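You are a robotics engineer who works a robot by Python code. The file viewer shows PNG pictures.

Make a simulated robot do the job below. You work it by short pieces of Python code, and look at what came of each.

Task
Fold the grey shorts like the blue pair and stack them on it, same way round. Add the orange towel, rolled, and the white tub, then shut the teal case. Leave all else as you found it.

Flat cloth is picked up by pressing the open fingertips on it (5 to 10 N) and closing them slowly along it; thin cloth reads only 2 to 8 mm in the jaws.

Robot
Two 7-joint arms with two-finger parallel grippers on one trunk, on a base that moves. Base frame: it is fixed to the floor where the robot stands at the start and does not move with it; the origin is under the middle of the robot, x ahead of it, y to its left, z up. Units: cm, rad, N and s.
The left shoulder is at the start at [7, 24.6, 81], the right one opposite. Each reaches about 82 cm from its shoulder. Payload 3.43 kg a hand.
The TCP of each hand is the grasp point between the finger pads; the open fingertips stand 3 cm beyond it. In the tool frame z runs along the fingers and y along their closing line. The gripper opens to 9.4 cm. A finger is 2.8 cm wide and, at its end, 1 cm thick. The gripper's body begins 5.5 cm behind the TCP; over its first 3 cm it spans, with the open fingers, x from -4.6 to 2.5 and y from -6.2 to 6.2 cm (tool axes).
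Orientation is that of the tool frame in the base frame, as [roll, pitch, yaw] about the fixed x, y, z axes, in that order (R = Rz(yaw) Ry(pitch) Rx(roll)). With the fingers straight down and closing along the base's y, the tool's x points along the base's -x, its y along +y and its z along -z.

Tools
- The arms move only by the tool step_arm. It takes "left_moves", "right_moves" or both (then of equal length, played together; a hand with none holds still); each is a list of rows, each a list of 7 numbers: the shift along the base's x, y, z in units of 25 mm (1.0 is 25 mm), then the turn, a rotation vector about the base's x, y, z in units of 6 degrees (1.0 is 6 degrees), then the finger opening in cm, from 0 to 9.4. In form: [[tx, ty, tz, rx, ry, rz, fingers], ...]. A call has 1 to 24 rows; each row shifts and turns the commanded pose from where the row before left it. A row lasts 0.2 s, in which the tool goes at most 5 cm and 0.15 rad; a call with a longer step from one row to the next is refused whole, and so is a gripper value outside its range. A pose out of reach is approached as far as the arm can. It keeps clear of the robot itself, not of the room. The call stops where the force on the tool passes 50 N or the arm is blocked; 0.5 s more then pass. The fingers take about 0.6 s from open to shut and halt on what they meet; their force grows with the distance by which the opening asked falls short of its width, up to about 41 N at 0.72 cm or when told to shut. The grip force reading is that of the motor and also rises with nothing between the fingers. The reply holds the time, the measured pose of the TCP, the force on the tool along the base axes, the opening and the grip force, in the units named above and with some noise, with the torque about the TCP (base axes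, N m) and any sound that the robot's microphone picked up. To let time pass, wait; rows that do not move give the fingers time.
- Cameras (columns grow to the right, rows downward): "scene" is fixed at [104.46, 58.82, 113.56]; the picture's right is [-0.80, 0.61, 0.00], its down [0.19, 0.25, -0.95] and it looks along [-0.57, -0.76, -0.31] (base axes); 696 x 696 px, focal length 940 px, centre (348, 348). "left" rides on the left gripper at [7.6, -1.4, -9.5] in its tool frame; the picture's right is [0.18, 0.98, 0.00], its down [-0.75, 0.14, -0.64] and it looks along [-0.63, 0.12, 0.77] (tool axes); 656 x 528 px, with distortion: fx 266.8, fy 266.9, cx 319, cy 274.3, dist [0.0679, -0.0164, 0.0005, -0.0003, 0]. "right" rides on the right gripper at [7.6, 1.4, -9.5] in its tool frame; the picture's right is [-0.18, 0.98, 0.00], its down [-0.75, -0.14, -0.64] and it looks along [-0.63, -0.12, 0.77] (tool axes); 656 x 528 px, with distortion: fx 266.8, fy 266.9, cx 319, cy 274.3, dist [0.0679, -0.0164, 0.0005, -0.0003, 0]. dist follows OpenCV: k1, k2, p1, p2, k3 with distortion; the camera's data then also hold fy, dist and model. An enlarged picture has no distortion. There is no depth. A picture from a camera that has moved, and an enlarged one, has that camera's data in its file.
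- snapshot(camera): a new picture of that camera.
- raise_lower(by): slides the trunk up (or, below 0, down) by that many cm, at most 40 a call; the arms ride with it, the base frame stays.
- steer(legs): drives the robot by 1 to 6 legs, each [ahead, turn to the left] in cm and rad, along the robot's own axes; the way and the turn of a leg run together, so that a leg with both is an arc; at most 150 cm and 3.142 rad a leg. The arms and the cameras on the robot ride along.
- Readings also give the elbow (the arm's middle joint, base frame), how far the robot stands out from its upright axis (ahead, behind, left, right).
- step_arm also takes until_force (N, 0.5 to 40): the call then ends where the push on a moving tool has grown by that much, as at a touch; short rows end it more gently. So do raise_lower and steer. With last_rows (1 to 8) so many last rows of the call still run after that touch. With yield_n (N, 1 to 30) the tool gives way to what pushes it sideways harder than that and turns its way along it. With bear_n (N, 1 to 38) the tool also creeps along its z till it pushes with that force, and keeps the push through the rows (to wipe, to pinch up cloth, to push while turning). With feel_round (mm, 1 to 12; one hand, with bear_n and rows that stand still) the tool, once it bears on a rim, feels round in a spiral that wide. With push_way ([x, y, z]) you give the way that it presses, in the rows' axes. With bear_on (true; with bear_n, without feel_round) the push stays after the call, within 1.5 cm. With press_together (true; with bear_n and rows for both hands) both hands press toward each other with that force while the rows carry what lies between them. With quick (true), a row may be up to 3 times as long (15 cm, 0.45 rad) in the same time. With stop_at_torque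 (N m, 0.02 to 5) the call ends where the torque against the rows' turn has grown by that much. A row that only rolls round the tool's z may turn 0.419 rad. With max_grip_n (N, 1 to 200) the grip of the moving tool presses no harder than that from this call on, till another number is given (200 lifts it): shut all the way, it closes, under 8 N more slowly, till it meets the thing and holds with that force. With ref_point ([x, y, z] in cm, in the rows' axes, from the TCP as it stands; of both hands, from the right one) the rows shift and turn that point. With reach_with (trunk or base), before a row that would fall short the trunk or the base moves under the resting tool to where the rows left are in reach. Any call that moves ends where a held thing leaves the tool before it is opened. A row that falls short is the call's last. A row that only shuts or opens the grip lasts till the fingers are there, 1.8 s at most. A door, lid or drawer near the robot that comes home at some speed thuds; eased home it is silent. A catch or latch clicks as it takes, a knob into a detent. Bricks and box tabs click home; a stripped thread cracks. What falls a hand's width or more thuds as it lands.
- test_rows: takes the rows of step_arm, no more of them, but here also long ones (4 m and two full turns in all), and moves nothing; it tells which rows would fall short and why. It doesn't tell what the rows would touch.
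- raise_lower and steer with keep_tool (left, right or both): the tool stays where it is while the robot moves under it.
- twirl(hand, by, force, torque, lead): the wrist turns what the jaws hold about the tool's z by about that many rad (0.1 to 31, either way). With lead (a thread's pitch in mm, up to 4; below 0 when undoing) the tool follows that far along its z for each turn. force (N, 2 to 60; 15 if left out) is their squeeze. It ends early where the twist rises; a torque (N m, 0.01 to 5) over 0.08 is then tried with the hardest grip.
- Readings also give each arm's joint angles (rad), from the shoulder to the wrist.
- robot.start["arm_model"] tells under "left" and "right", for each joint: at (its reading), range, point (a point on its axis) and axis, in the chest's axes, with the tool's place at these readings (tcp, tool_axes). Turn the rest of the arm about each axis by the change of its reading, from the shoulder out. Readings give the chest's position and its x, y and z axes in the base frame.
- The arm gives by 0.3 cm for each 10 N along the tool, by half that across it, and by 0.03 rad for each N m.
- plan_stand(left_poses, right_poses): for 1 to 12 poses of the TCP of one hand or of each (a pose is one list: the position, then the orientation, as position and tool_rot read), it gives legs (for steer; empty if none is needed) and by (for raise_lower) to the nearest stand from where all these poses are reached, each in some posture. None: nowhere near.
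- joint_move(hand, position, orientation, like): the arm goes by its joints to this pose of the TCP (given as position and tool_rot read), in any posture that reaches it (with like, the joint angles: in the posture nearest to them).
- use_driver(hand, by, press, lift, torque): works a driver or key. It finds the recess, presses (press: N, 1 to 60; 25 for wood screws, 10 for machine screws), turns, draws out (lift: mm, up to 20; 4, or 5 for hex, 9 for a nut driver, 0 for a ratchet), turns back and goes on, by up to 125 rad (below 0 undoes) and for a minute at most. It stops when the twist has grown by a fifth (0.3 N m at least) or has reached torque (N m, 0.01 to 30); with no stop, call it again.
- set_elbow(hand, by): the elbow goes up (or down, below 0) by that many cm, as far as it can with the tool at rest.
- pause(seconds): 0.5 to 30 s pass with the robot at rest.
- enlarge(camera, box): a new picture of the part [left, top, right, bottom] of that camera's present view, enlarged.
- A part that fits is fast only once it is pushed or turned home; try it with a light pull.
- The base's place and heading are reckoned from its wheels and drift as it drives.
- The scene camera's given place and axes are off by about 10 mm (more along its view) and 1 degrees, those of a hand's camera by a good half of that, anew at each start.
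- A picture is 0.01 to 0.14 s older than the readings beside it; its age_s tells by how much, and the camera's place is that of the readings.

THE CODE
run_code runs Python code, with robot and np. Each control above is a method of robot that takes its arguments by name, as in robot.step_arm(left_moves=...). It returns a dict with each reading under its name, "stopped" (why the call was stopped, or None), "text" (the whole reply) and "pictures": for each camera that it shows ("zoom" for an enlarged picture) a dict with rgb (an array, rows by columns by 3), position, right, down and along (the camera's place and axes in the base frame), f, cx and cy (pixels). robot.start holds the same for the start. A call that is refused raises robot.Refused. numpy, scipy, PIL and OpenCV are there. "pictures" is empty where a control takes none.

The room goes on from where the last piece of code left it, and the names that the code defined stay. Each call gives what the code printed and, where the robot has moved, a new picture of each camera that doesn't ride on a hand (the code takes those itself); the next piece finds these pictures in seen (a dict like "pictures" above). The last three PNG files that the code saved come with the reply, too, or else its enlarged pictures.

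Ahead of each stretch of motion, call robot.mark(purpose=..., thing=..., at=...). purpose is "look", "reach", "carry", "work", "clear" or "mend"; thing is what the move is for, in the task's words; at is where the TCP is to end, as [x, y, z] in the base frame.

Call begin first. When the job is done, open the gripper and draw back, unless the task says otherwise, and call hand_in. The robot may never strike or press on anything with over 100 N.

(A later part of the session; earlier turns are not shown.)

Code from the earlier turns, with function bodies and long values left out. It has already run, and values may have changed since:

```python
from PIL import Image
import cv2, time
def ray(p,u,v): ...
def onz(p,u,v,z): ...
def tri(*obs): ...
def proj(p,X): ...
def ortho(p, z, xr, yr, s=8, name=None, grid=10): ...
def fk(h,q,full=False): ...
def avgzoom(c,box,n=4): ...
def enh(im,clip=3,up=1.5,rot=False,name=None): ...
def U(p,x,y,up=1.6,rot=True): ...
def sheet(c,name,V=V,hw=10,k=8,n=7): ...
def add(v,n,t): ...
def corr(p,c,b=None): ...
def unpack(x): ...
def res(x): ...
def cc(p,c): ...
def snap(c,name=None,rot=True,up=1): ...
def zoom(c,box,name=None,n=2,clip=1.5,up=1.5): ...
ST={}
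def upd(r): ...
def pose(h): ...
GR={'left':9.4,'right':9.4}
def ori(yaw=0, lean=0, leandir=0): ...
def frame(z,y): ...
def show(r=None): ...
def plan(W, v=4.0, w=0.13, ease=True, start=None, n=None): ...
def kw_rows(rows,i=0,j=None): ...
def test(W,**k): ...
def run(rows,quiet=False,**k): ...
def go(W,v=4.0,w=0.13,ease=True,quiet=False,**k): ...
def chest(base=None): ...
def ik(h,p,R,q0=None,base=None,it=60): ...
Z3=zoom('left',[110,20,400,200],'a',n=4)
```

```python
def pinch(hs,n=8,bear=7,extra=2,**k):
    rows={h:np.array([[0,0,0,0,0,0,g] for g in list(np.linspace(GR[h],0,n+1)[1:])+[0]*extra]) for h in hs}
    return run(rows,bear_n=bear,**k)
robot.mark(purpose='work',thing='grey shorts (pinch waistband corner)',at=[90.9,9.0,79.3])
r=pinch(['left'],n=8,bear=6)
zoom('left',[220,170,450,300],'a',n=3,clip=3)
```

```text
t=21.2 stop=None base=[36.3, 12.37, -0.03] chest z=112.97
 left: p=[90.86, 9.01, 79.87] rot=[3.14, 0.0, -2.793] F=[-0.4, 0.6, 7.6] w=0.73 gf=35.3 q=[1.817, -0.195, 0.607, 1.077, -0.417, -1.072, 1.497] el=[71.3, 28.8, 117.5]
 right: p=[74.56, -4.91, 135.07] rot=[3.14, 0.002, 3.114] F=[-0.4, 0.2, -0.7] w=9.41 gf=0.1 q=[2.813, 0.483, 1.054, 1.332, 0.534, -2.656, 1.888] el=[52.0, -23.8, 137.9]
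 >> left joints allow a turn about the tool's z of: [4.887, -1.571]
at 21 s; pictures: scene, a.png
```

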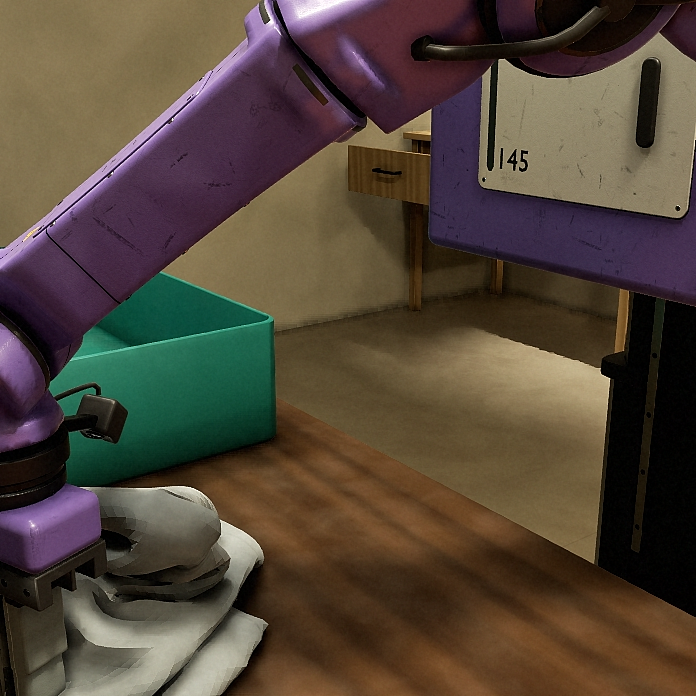

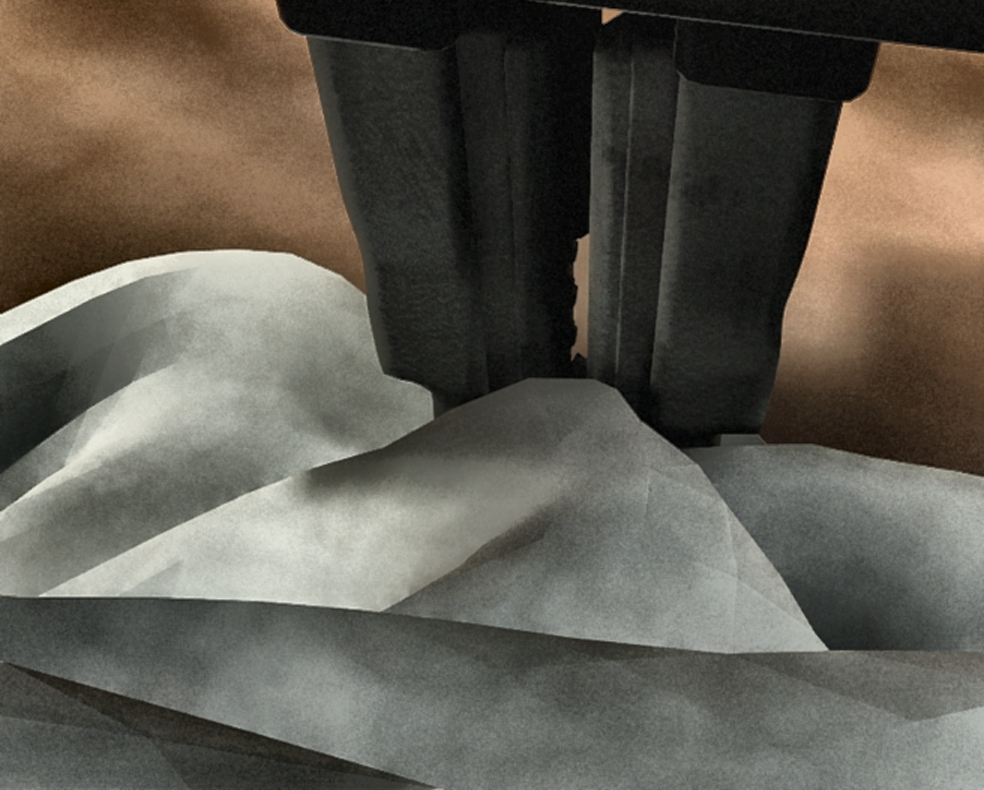

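```python
robot.mark(purpose='work',thing='grey shorts (lift to unravel)',at=[89,15,100])
r=go({'left':[([92,10.5,86],None,0),([89,15,100],None,0)]},v=2.5)
L4=snap('left','a',up=1.5);R4=snap('right','b',up=1.5)
```

```text
t=23.8 stop=None base=[36.3, 12.37, -0.03] chest z=112.96
 left: p=[89.02, 14.94, 99.75] rot=[3.14, 0.0, -2.793] F=[-0.5, -0.4, -1.2] w=0.4 gf=40.5 q=[2.321, 0.079, 0.717, 1.454, -0.246, -1.325, 1.541] el=[66.5, 36.6, 131.1]
 right: p=[74.7, -4.93, 135.03] rot=[3.14, 0.0, 3.114] F=[-0.7, -0.3, 0.0] w=9.41 gf=0.0 q=[2.813, 0.482, 1.054, 1.332, 0.534, -2.656, 1.888] el=[52.0, -23.8, 137.9]
 >> left joints allow a turn about the tool's z of: [5.585, -1.745]
at 25 s; pictures: scene, a.png, b.png
```

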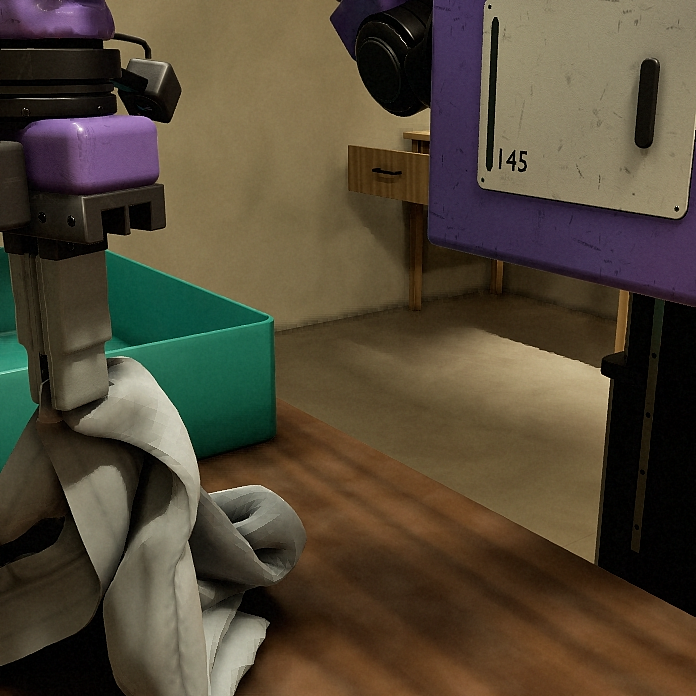

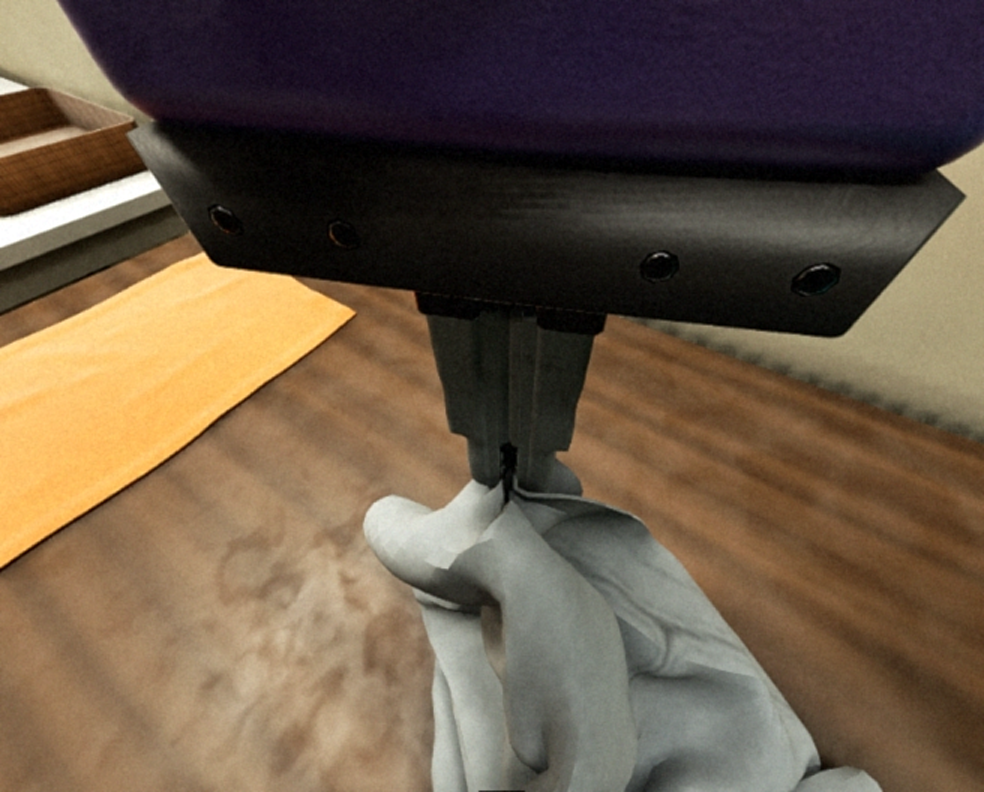

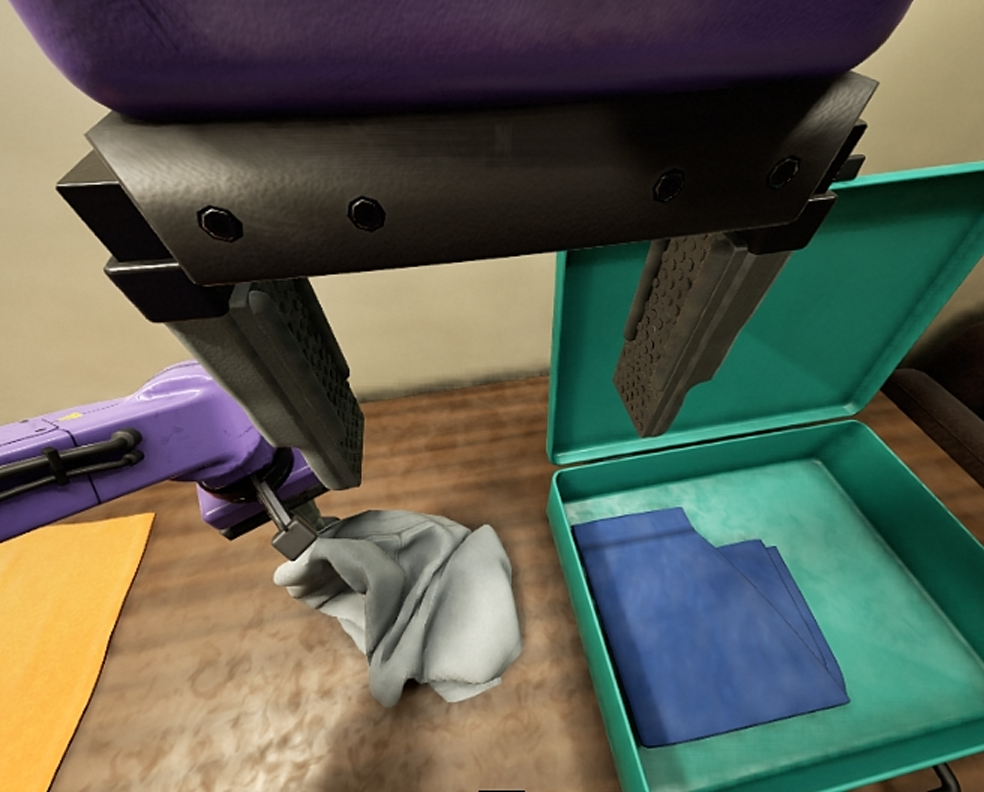

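```python
zoom('left',[100,0,430,260],'a',n=3,clip=2)
zoom('scene',[0,340,330,696],'b',n=2,clip=3,up=1.4)
zoom('right',[290,40,490,210],'c',n=3,clip=2)
```

```text
at 25 s; pictures: a.png, b.png, c.png
```

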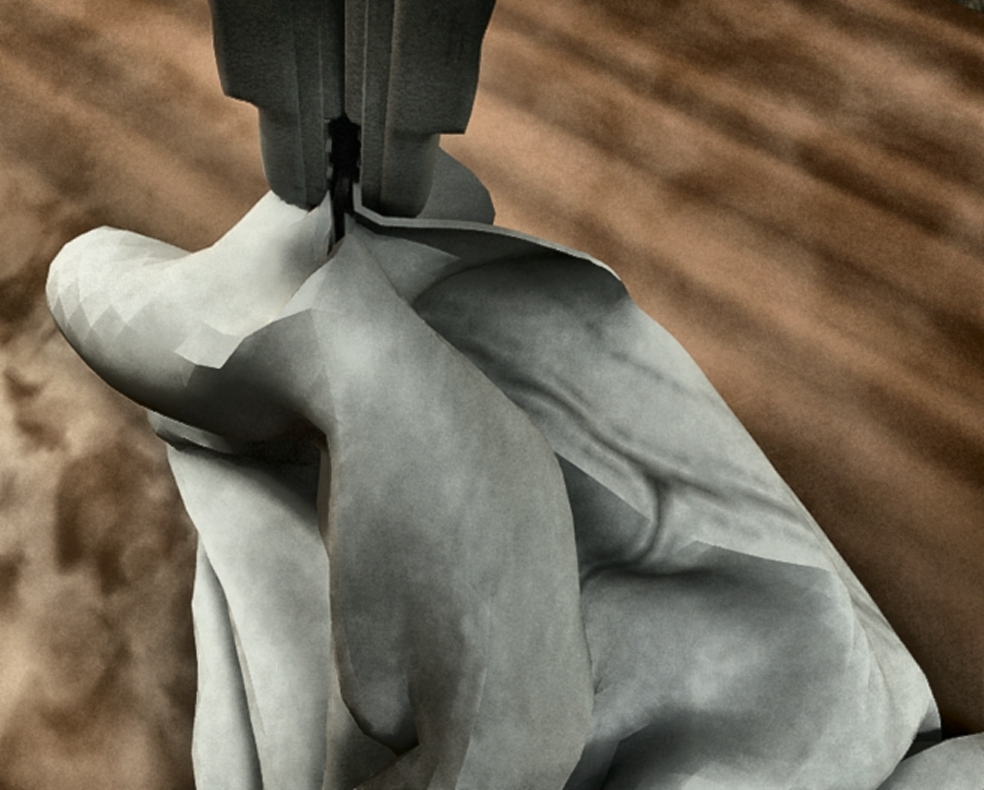

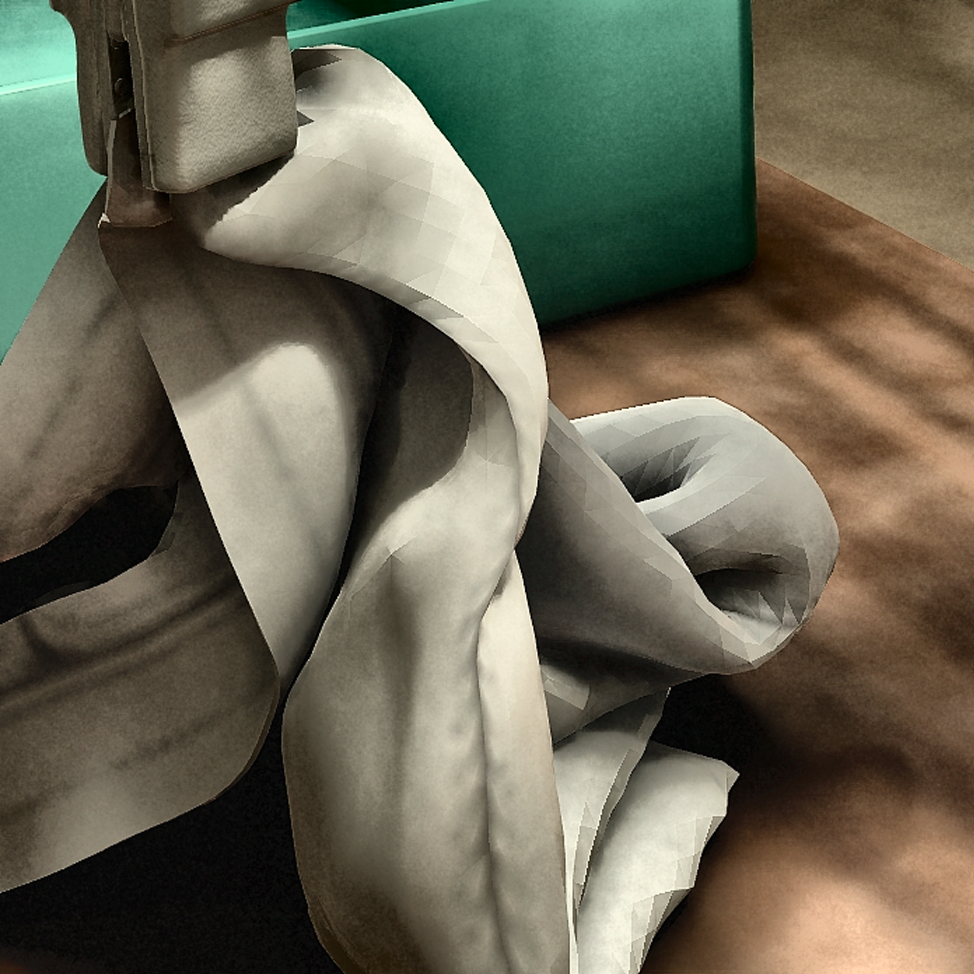

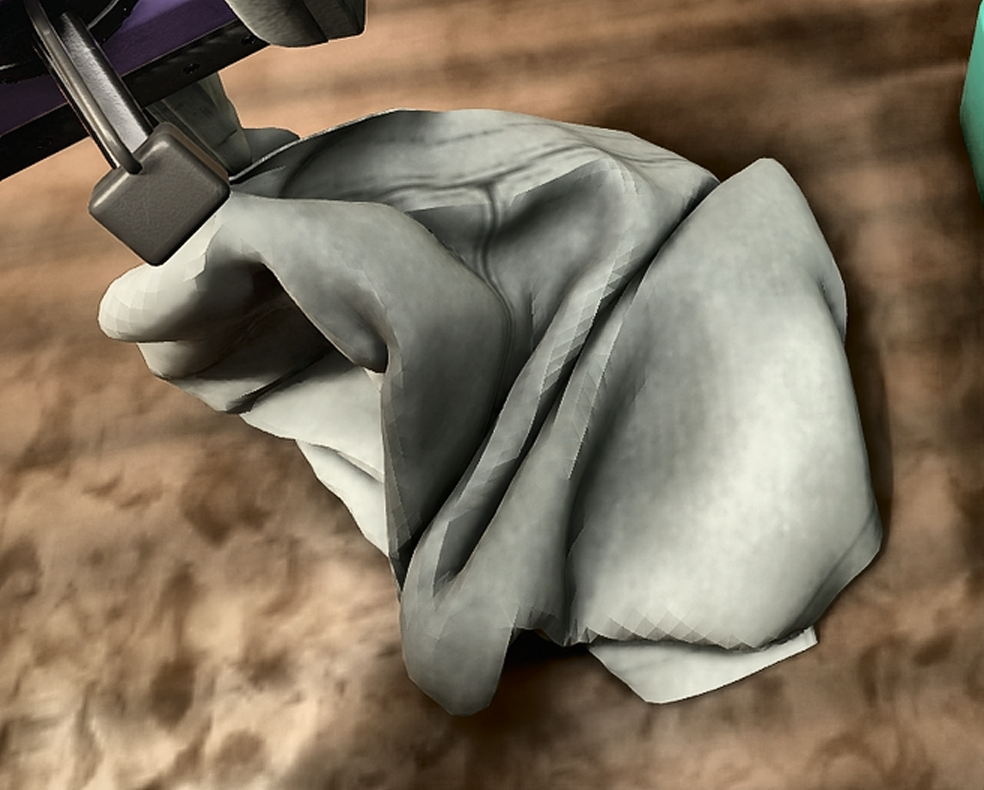

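```python
W={'left':[([86,20,114],ori(20,5,0),0),([81,22,136],ori(20,25,-30),0)],
   'right':[([73,-17,127],ori(45,28,70),9.4),([75,-22,113],ori(90,60,90),9.4)]}
test(W)
```

```text
test 16 rows: every row is in reach
at 25 s; pictures: scene
```

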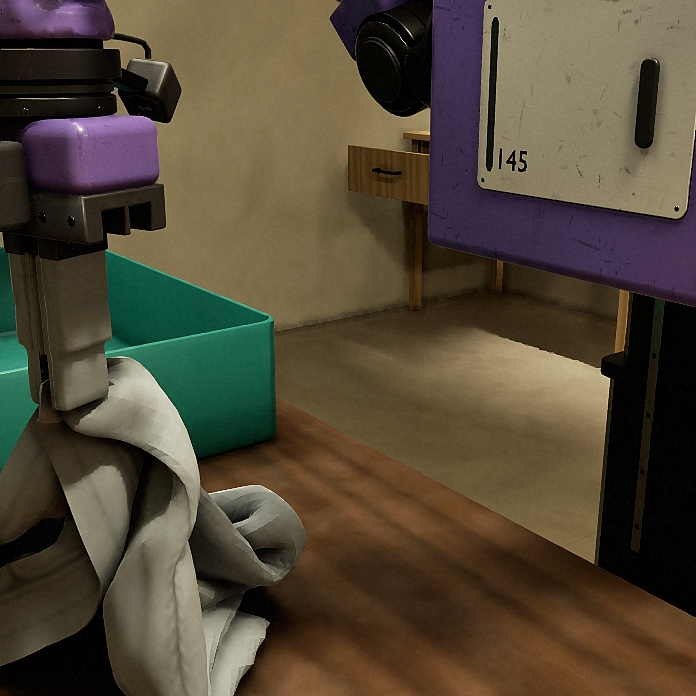

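```python
robot.mark(purpose='work',thing='grey shorts (lift to unravel)',at=[81,22,136])
r=go(W,v=3.0)
L5=snap('left','a',up=1.5);R5=snap('right','b',up=1.5)
```

```text
t=28.5 stop=None base=[36.3, 12.37, -0.03] chest z=112.97
 left: p=[81.01, 22.0, 136.04] rot=[-2.801, 0.274, -2.738] F=[-1.8, -1.0, -2.5] w=0.4 gf=40.9 q=[2.742, 0.52, 1.21, 1.401, -0.152, -1.962, 1.895] el=[55.3, 48.6, 137.0]
 right: p=[74.97, -22.0, 113.0] rot=[-3.14, 1.051, -1.567] F=[-1.1, -0.8, 1.5] w=9.41 gf=0.1 q=[2.012, 1.627, 1.41, 1.829, 0.108, -1.89, -0.635] el=[42.8, -41.4, 113.1]
 >> left joints allow a turn about the tool's z of: [5.76, -1.222]
 >> right joints allow a turn about the tool's z of: [3.665, -2.269]
at 30 s; pictures: scene, a.png, b.png
```

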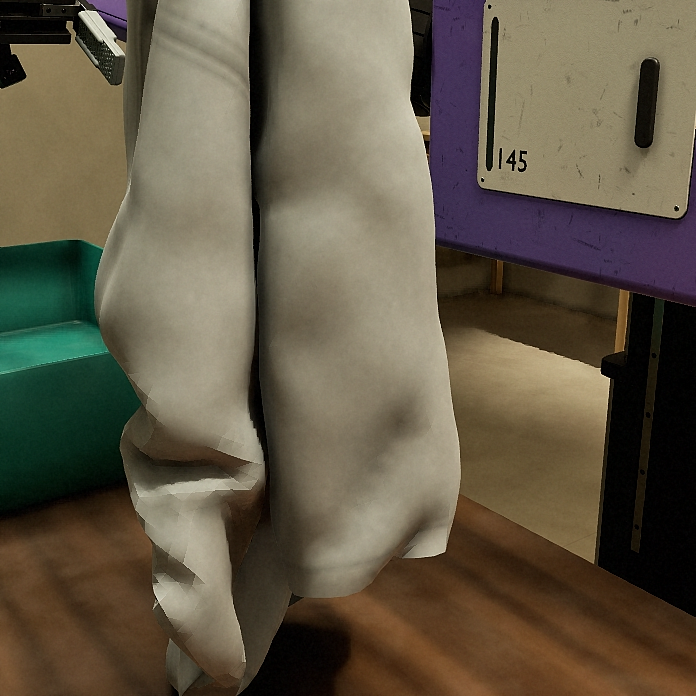

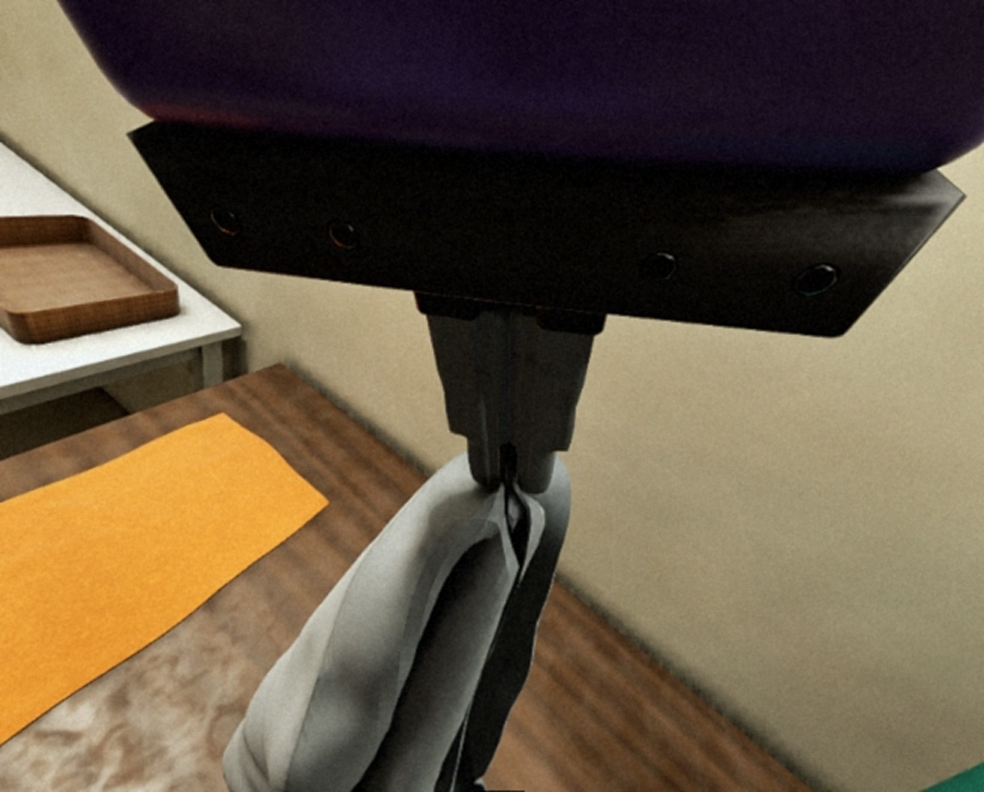

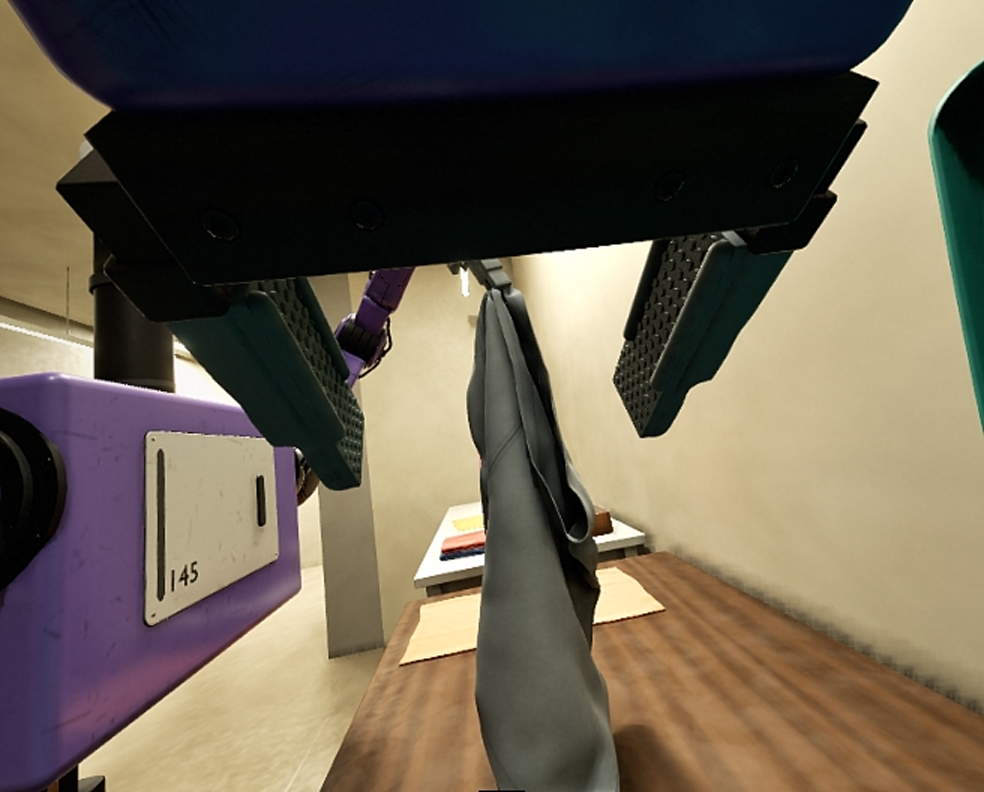

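```python
Z5=zoom('right',[200,100,400,350],'a',n=4,clip=3)
Z6=zoom('right',[240,130,330,240],'b',n=4,clip=3)
Z7=zoom('scene',[60,0,460,450],'c',n=2,clip=3,up=1.3)
S5=snap('scene')
```

```text
at 33 s; pictures: a.png, b.png, c.png
```

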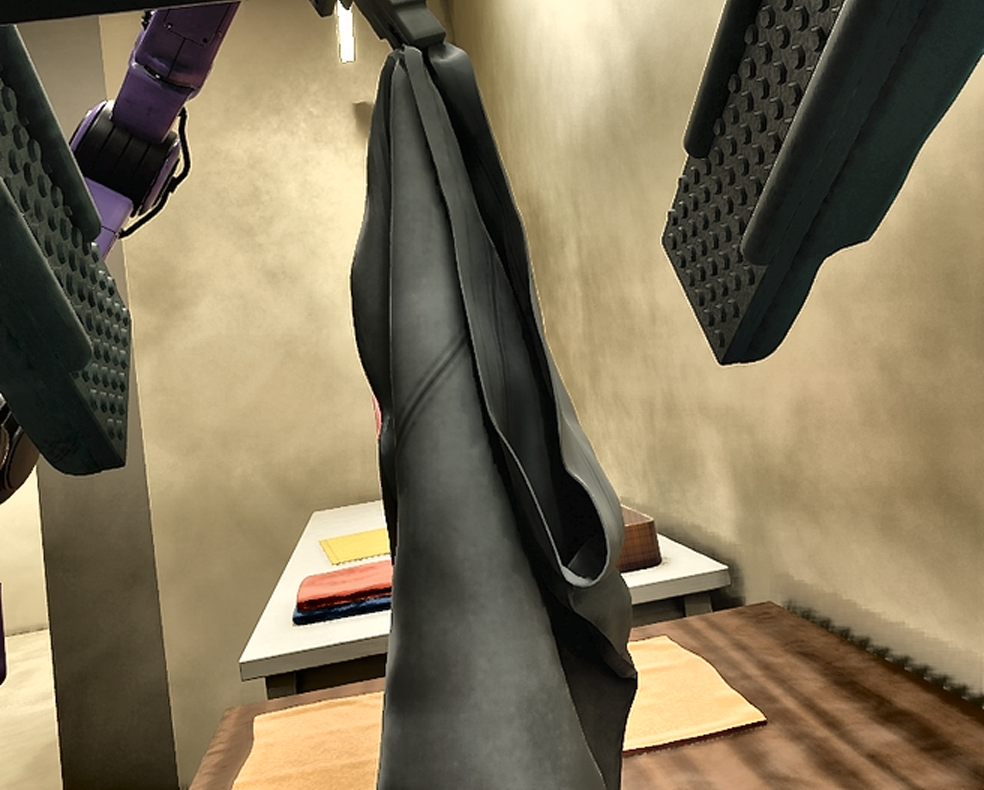

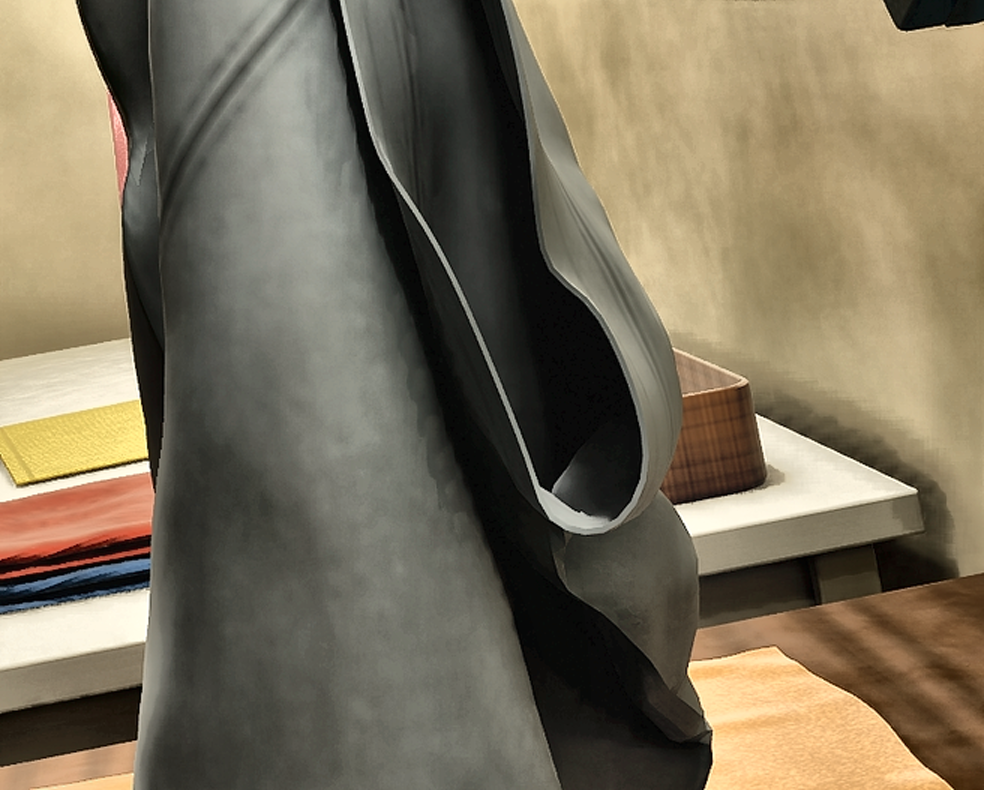

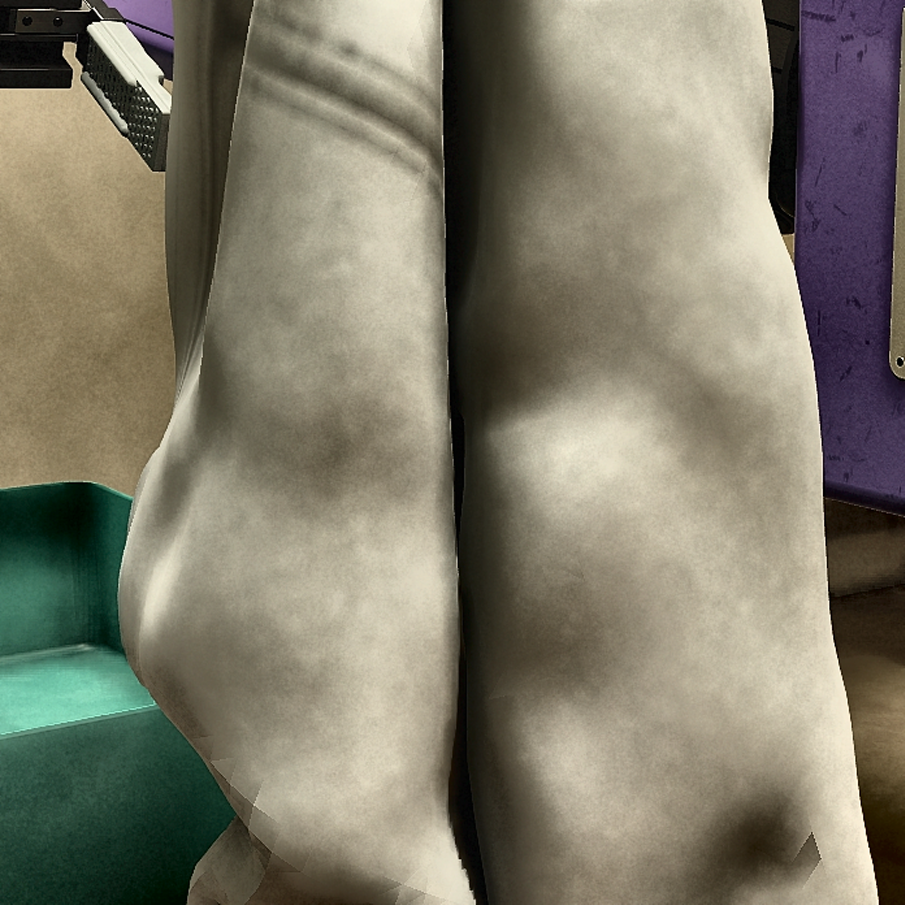

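```python
def epi(obs,p2,ts,name,up=1.3):
    im=np.ascontiguousarray(p2['rgb']).copy()
    im=cv2.resize(im,None,fx=up,fy=up)
    for ob,col in zip(obs,[(255,0,0),(0,0,255),(255,255,0),(255,0,255)]):
        o,d=ray(*ob)
        for t in ts:
            X=o+d*t;uv=proj(p2,X)[0]*up
            cv2.circle(im,tuple(int(v) for v in uv),3,col,-1);cv2.putText(im,str(t),(int(uv[0])+4,int(uv[1])),0,.4,col,1)
        print([(t,(o+d*t).round(1).tolist()) for t in ts[::2]])
    Image.fromarray(im).save(name+'.png')
epi([U(Z6,585,530,1.5),U(Z6,682,400,1.5),U(Z6,545,260,1.5),U(Z6,710,742,1.5)],S5,list(range(46,66,2)),'a')
L5=snap('left');zoom('left',[250,0,510,240],'b',n=3,clip=3)
```

```text
[(46, [83.7, 10.0, 100.2]), (50, [84.6, 13.8, 99.3]), (54, [85.4, 17.6, 98.4]), (58, [86.3, 21.4, 97.5]), (62, [87.2, 25.2, 96.6])]
[(46, [86.3, 9.8, 102.5]), (50, [87.4, 13.6, 101.8]), (54, [88.5, 17.4, 101.1]), (58, [89.6, 21.1, 100.4]), (62, [90.7, 24.9, 99.7])]
[(46, [84.1, 10.9, 105.8]), (50, [85.0, 14.7, 105.4]), (54, [85.9, 18.6, 104.9]), (58, [86.8, 22.5, 104.5]), (62, [87.7, 26.4, 104.1])]
[(46, [85.1, 8.4, 96.1]), (50, [86.1, 12.1, 94.8]), (54, [87.1, 15.8, 93.5]), (58, [88.1, 19.4, 92.3]), (62, [89.1, 23.1, 91.0])]
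at 33 s; pictures: a.png, b.png
```

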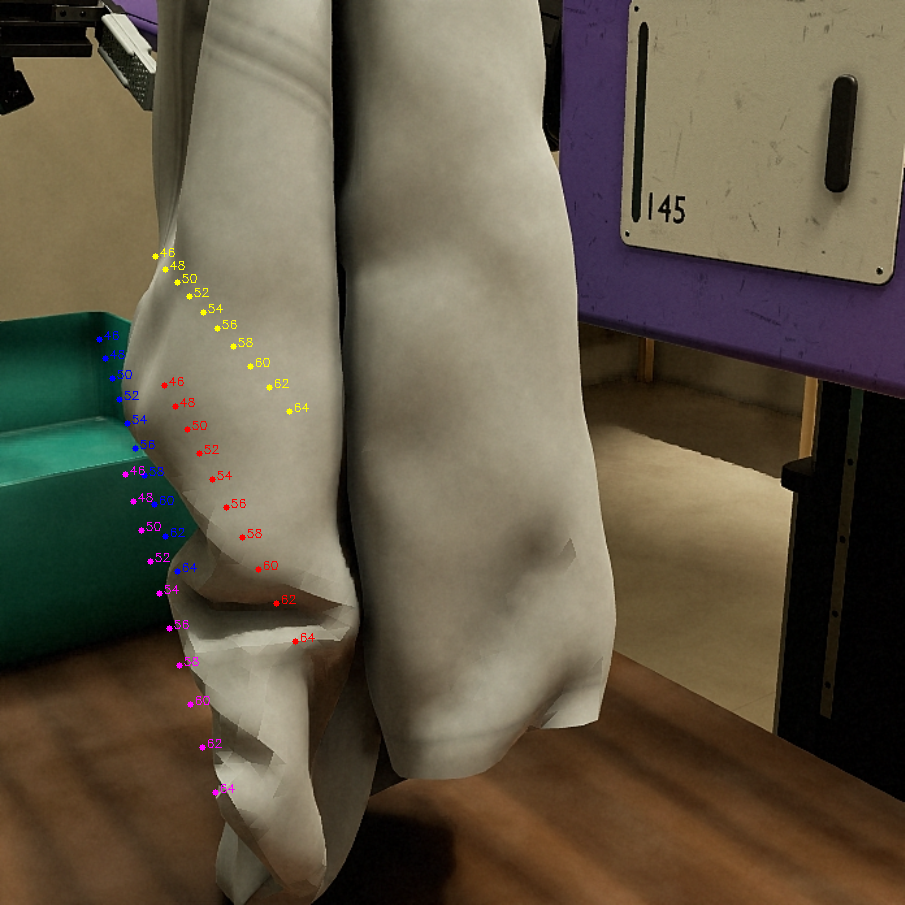

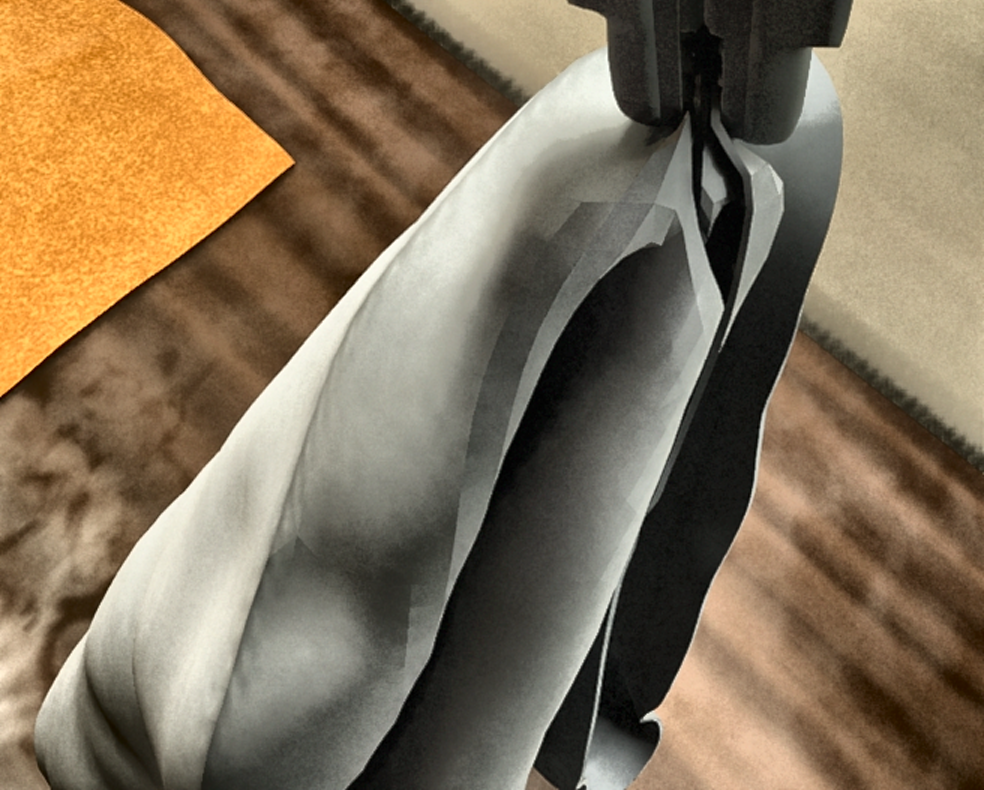

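```python
Z8=zoom('left',[280,0,400,80],'a',n=6,clip=3)
Z6=zoom('right',[255,155,305,200],'b',n=6,clip=3)
```

```text
at 33 s; pictures: a.png, b.png
```

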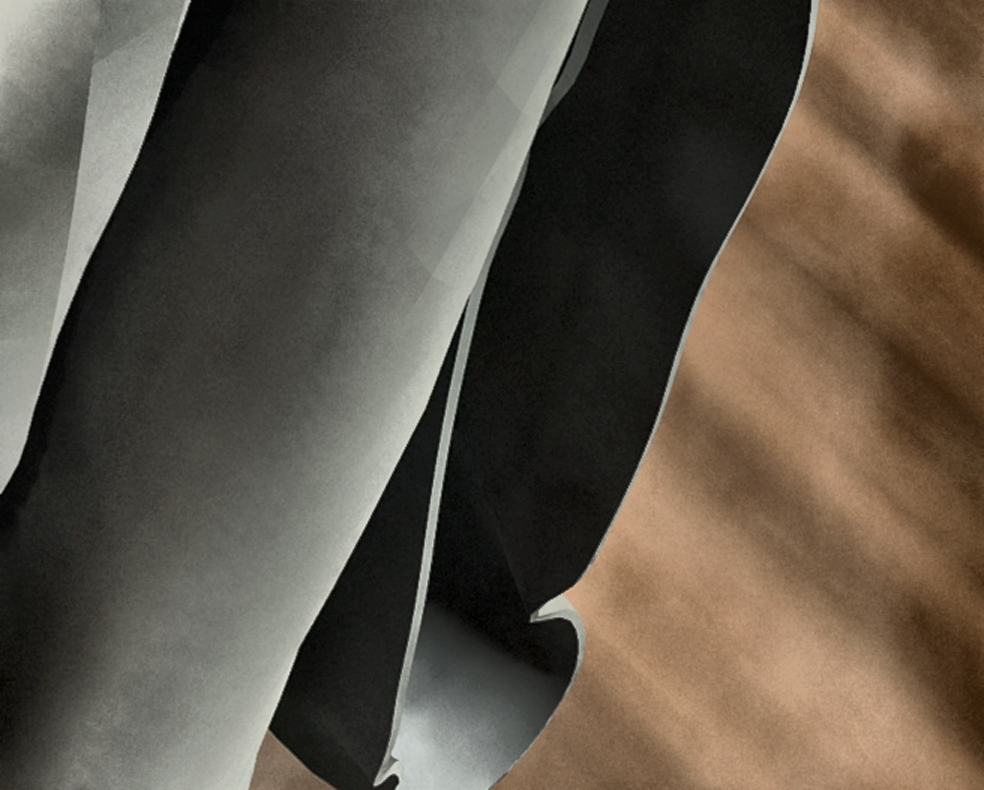

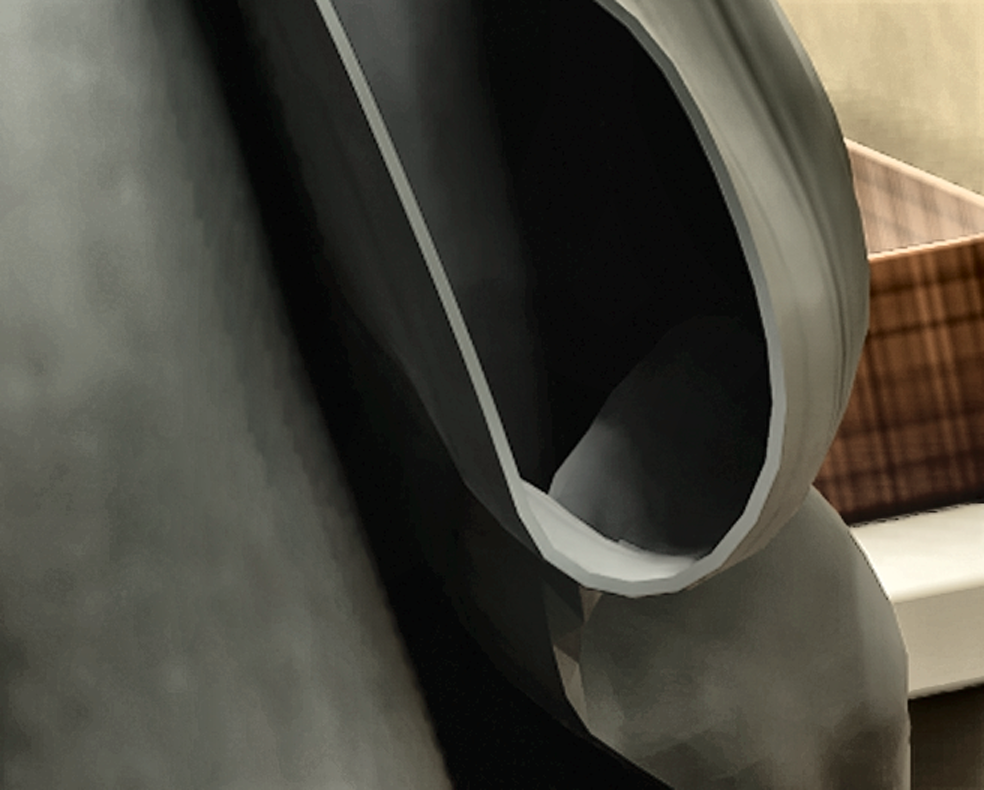

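```python
print('kink near',tri(U(Z8,378,785,1.5),U(Z6,520,495,1.5)))
print('kink far',tri(U(Z8,532,618,1.5),U(Z5,566,468,1.5)))
def curve3(pa,A,pb,B):
    # A: points in pa; B: polyline in pb -> 3D point for each A
    B=np.array(B,float);t=np.linspace(0,len(B)-1,400);Bi=np.c_[np.interp(t,range(len(B)),B[:,0]),np.interp(t,range(len(B)),B[:,1])]
    out=[]
    for a in A:
        c=[tri(U(pa,*a,1.5),U(pb,*q,1.5)) for q in Bi[::2]]
        k=int(np.argmin([x[1][0] for x in c]));out.append(c[k][0]);print(a,c[k],Bi[2*k].round())
    return np.array(out)
near=curve3(Z5,[(470,335),(490,415),(520,470),(545,530),(562,568)],Z8,[(600,0),(525,170),(475,300),(445,450),(415,630),(395,740),(378,785)])
far=curve3(Z5,[(545,370),(560,430),(566,468),(590,495),(606,550)],Z8,[(812,0),(800,90),(705,285),(660,420),(580,585),(532,618),(575,620),(580,665),(540,740),(495,789)])
```

```text
kink near (array([ 83.43,  12.77, 100.52]), [0.01, 0.01])
kink far (array([ 84.55,  12.73, 105.42]), [0.05, 0.05])
(470, 335) (array([ 81.08,  15.34, 113.33]), [0.0, 0.0]) [417. 619.]
(490, 415) (array([ 81.27,  14.21, 108.77]), [0.0, 0.0]) [384. 769.]
(520, 470) (array([ 82.31,  13.68, 105.65]), [0.0, 0.0]) [390. 755.]
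(545, 530) (array([ 82.98,  13.11, 102.46]), [0.0, 0.0]) [381. 778.]
(562, 568) (array([ 83.45,  12.76, 100.5 ]), [0.0, 0.0]) [378. 784.]
(545, 370) (array([ 84.56,  13.37, 110.69]), [0.01, 0.01]) [637. 468.]
(560, 430) (array([ 84.66,  12.75, 107.43]), [0.0, 0.0]) [590. 565.]
(566, 468) (array([ 84.6 ,  12.68, 105.45]), [0.0, 0.0]) [540. 612.]
(590, 495) (array([ 85.48,  12.16, 103.94]), [0.01, 0.01]) [566. 594.]
(606, 550) (array([ 85.5 ,  11.08, 101.32]), [0.01, 0.01]) [566. 692.]
at 33 s; pictures: none, as the robot has not moved
```

```python
dirv=np.array([0.2,0.95,-0.22]);dirv/=np.linalg.norm(dirv)
Rg=frame(dirv,[-1,0.2,0]);print(Rg.as_matrix().round(2))
G=np.array([85.1,12.9,100.7])
W={'right':[(G-dirv*9,Rg,5.8)]}
test({'right':[(G-dirv*9,Rg,5.8),(G,Rg,5.8)]})
robot.mark(purpose='reach',thing='grey shorts (other waistband corner)',at=G.tolist())
r=go(W)
R6=snap('right','a',up=1.5);Z9=zoom('right',[220,60,420,260],'b',n=3,clip=3)
```

```text
[[-0.04 -0.98  0.2 ]
 [-0.22  0.21  0.95]
 [-0.98 -0.   -0.22]]
test 11 rows: every row is in reach
t=35.1 stop=None base=[36.3, 12.37, -0.03] chest z=112.97
 left: p=[81.02, 22.0, 136.02] rot=[-2.793, 0.272, -2.737] F=[-1.5, -0.5, -1.8] w=0.4 gf=41.1 q=[2.742, 0.527, 1.211, 1.407, -0.155, -1.953, 1.894] el=[55.3, 48.7, 136.9]
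 right: p=[83.23, 4.35, 102.63] rot=[-3.129, 1.346, -1.765] F=[-0.5, 1.0, 2.0] w=5.71 gf=0.0 q=[1.627, 1.126, 1.328, 2.051, -0.075, -0.531, -1.393] el=[56.6, -37.7, 113.1]
 >> right joints allow a turn about the tool's z of: [5.236, -2.443]
at 36 s; pictures: scene, a.png, b.png
```

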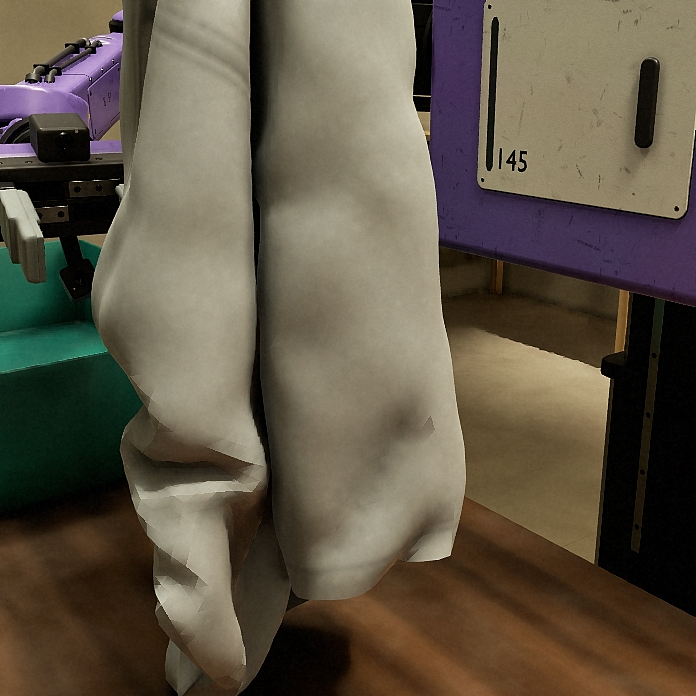

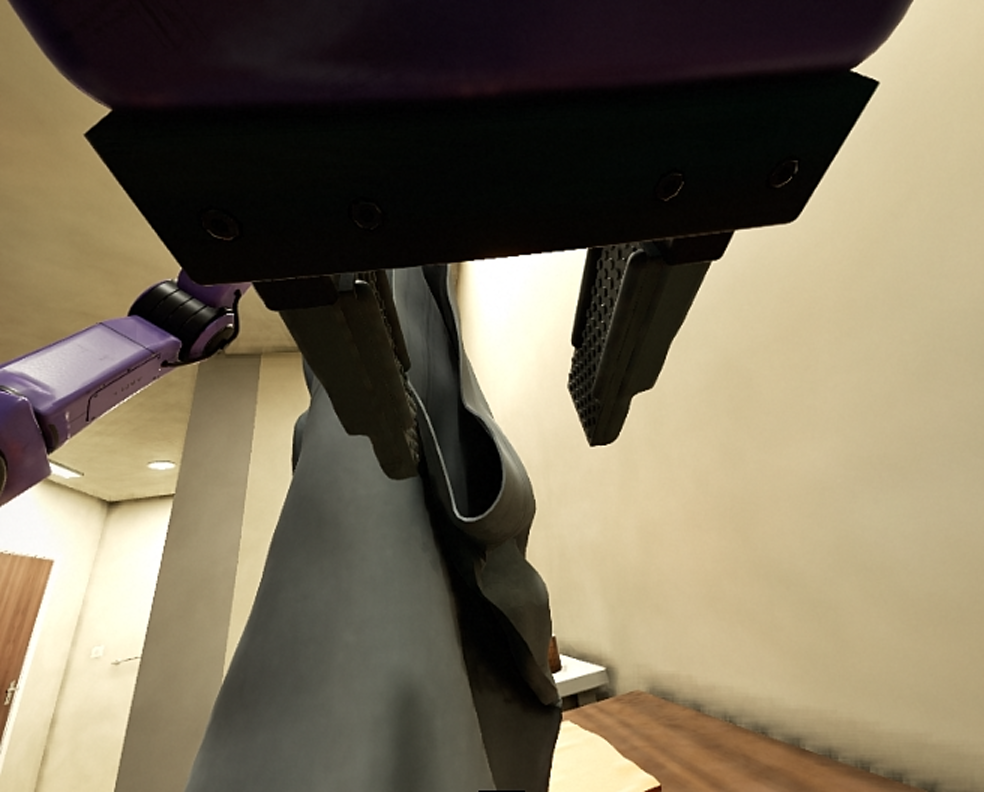

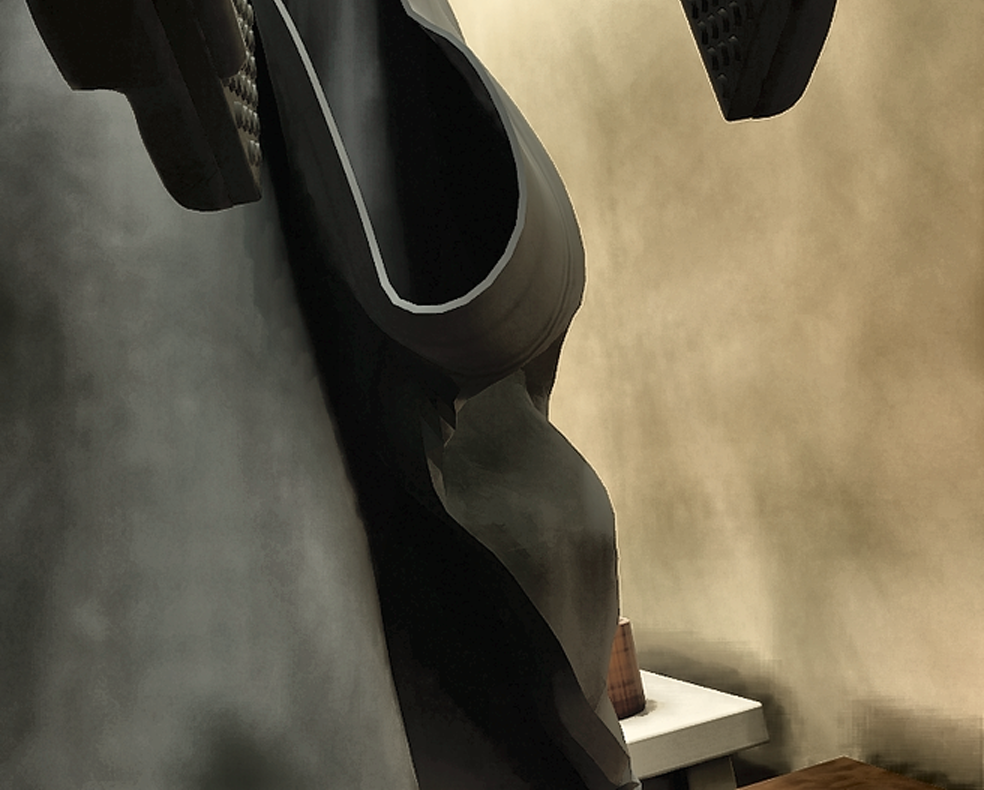

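```python
print('kink',tri(U(Z9,392,298,1.5),U(Z6,520,495,1.5),U(Z8,378,785,1.5)))
def fingers(p,R,w):
    out=[]
    for s in(-1,1):
        for y in (w/2,):
            out.append(np.array([p+R.apply([x,s*y,z]) for x,z in[(-1.4,-2),(-1.2,3),(1.2,3),(1.4,-2)]]))
    return out
def overlay(pic,polys,name,up=1.5,rot=True,clip=2):
    im=enh(pic['rgb'],clip=clip,up=up).copy()
    for q in polys:
        uv=(proj(pic,q)+.5)*up-.5
        if len(q)==1: cv2.circle(im,tuple(int(v) for v in uv[0]),4,(255,0,0),-1)
        else: cv2.polylines(im,[uv.round().astype(np.int32)],False,(255,0,0),1,cv2.LINE_AA)
    Image.fromarray(np.ascontiguousarray(im[::-1,::-1] if rot else im)).save(name+'.png')
G=np.array([85.0,13.0,100.9])
Z8b=zoom('left',[270,0,430,100],n=3)
overlay(Z9,fingers(G,Rg,5.7),'a');overlay(Z8b,fingers(G,Rg,5.7),'b',clip=3);overlay(Z5,fingers(G,Rg,5.7),'c',clip=3)
```

```text
kink (array([ 83.42,  12.81, 100.35]), [0.19, 0.15, 0.1])
at 36 s; pictures: a.png, b.png, c.png
```

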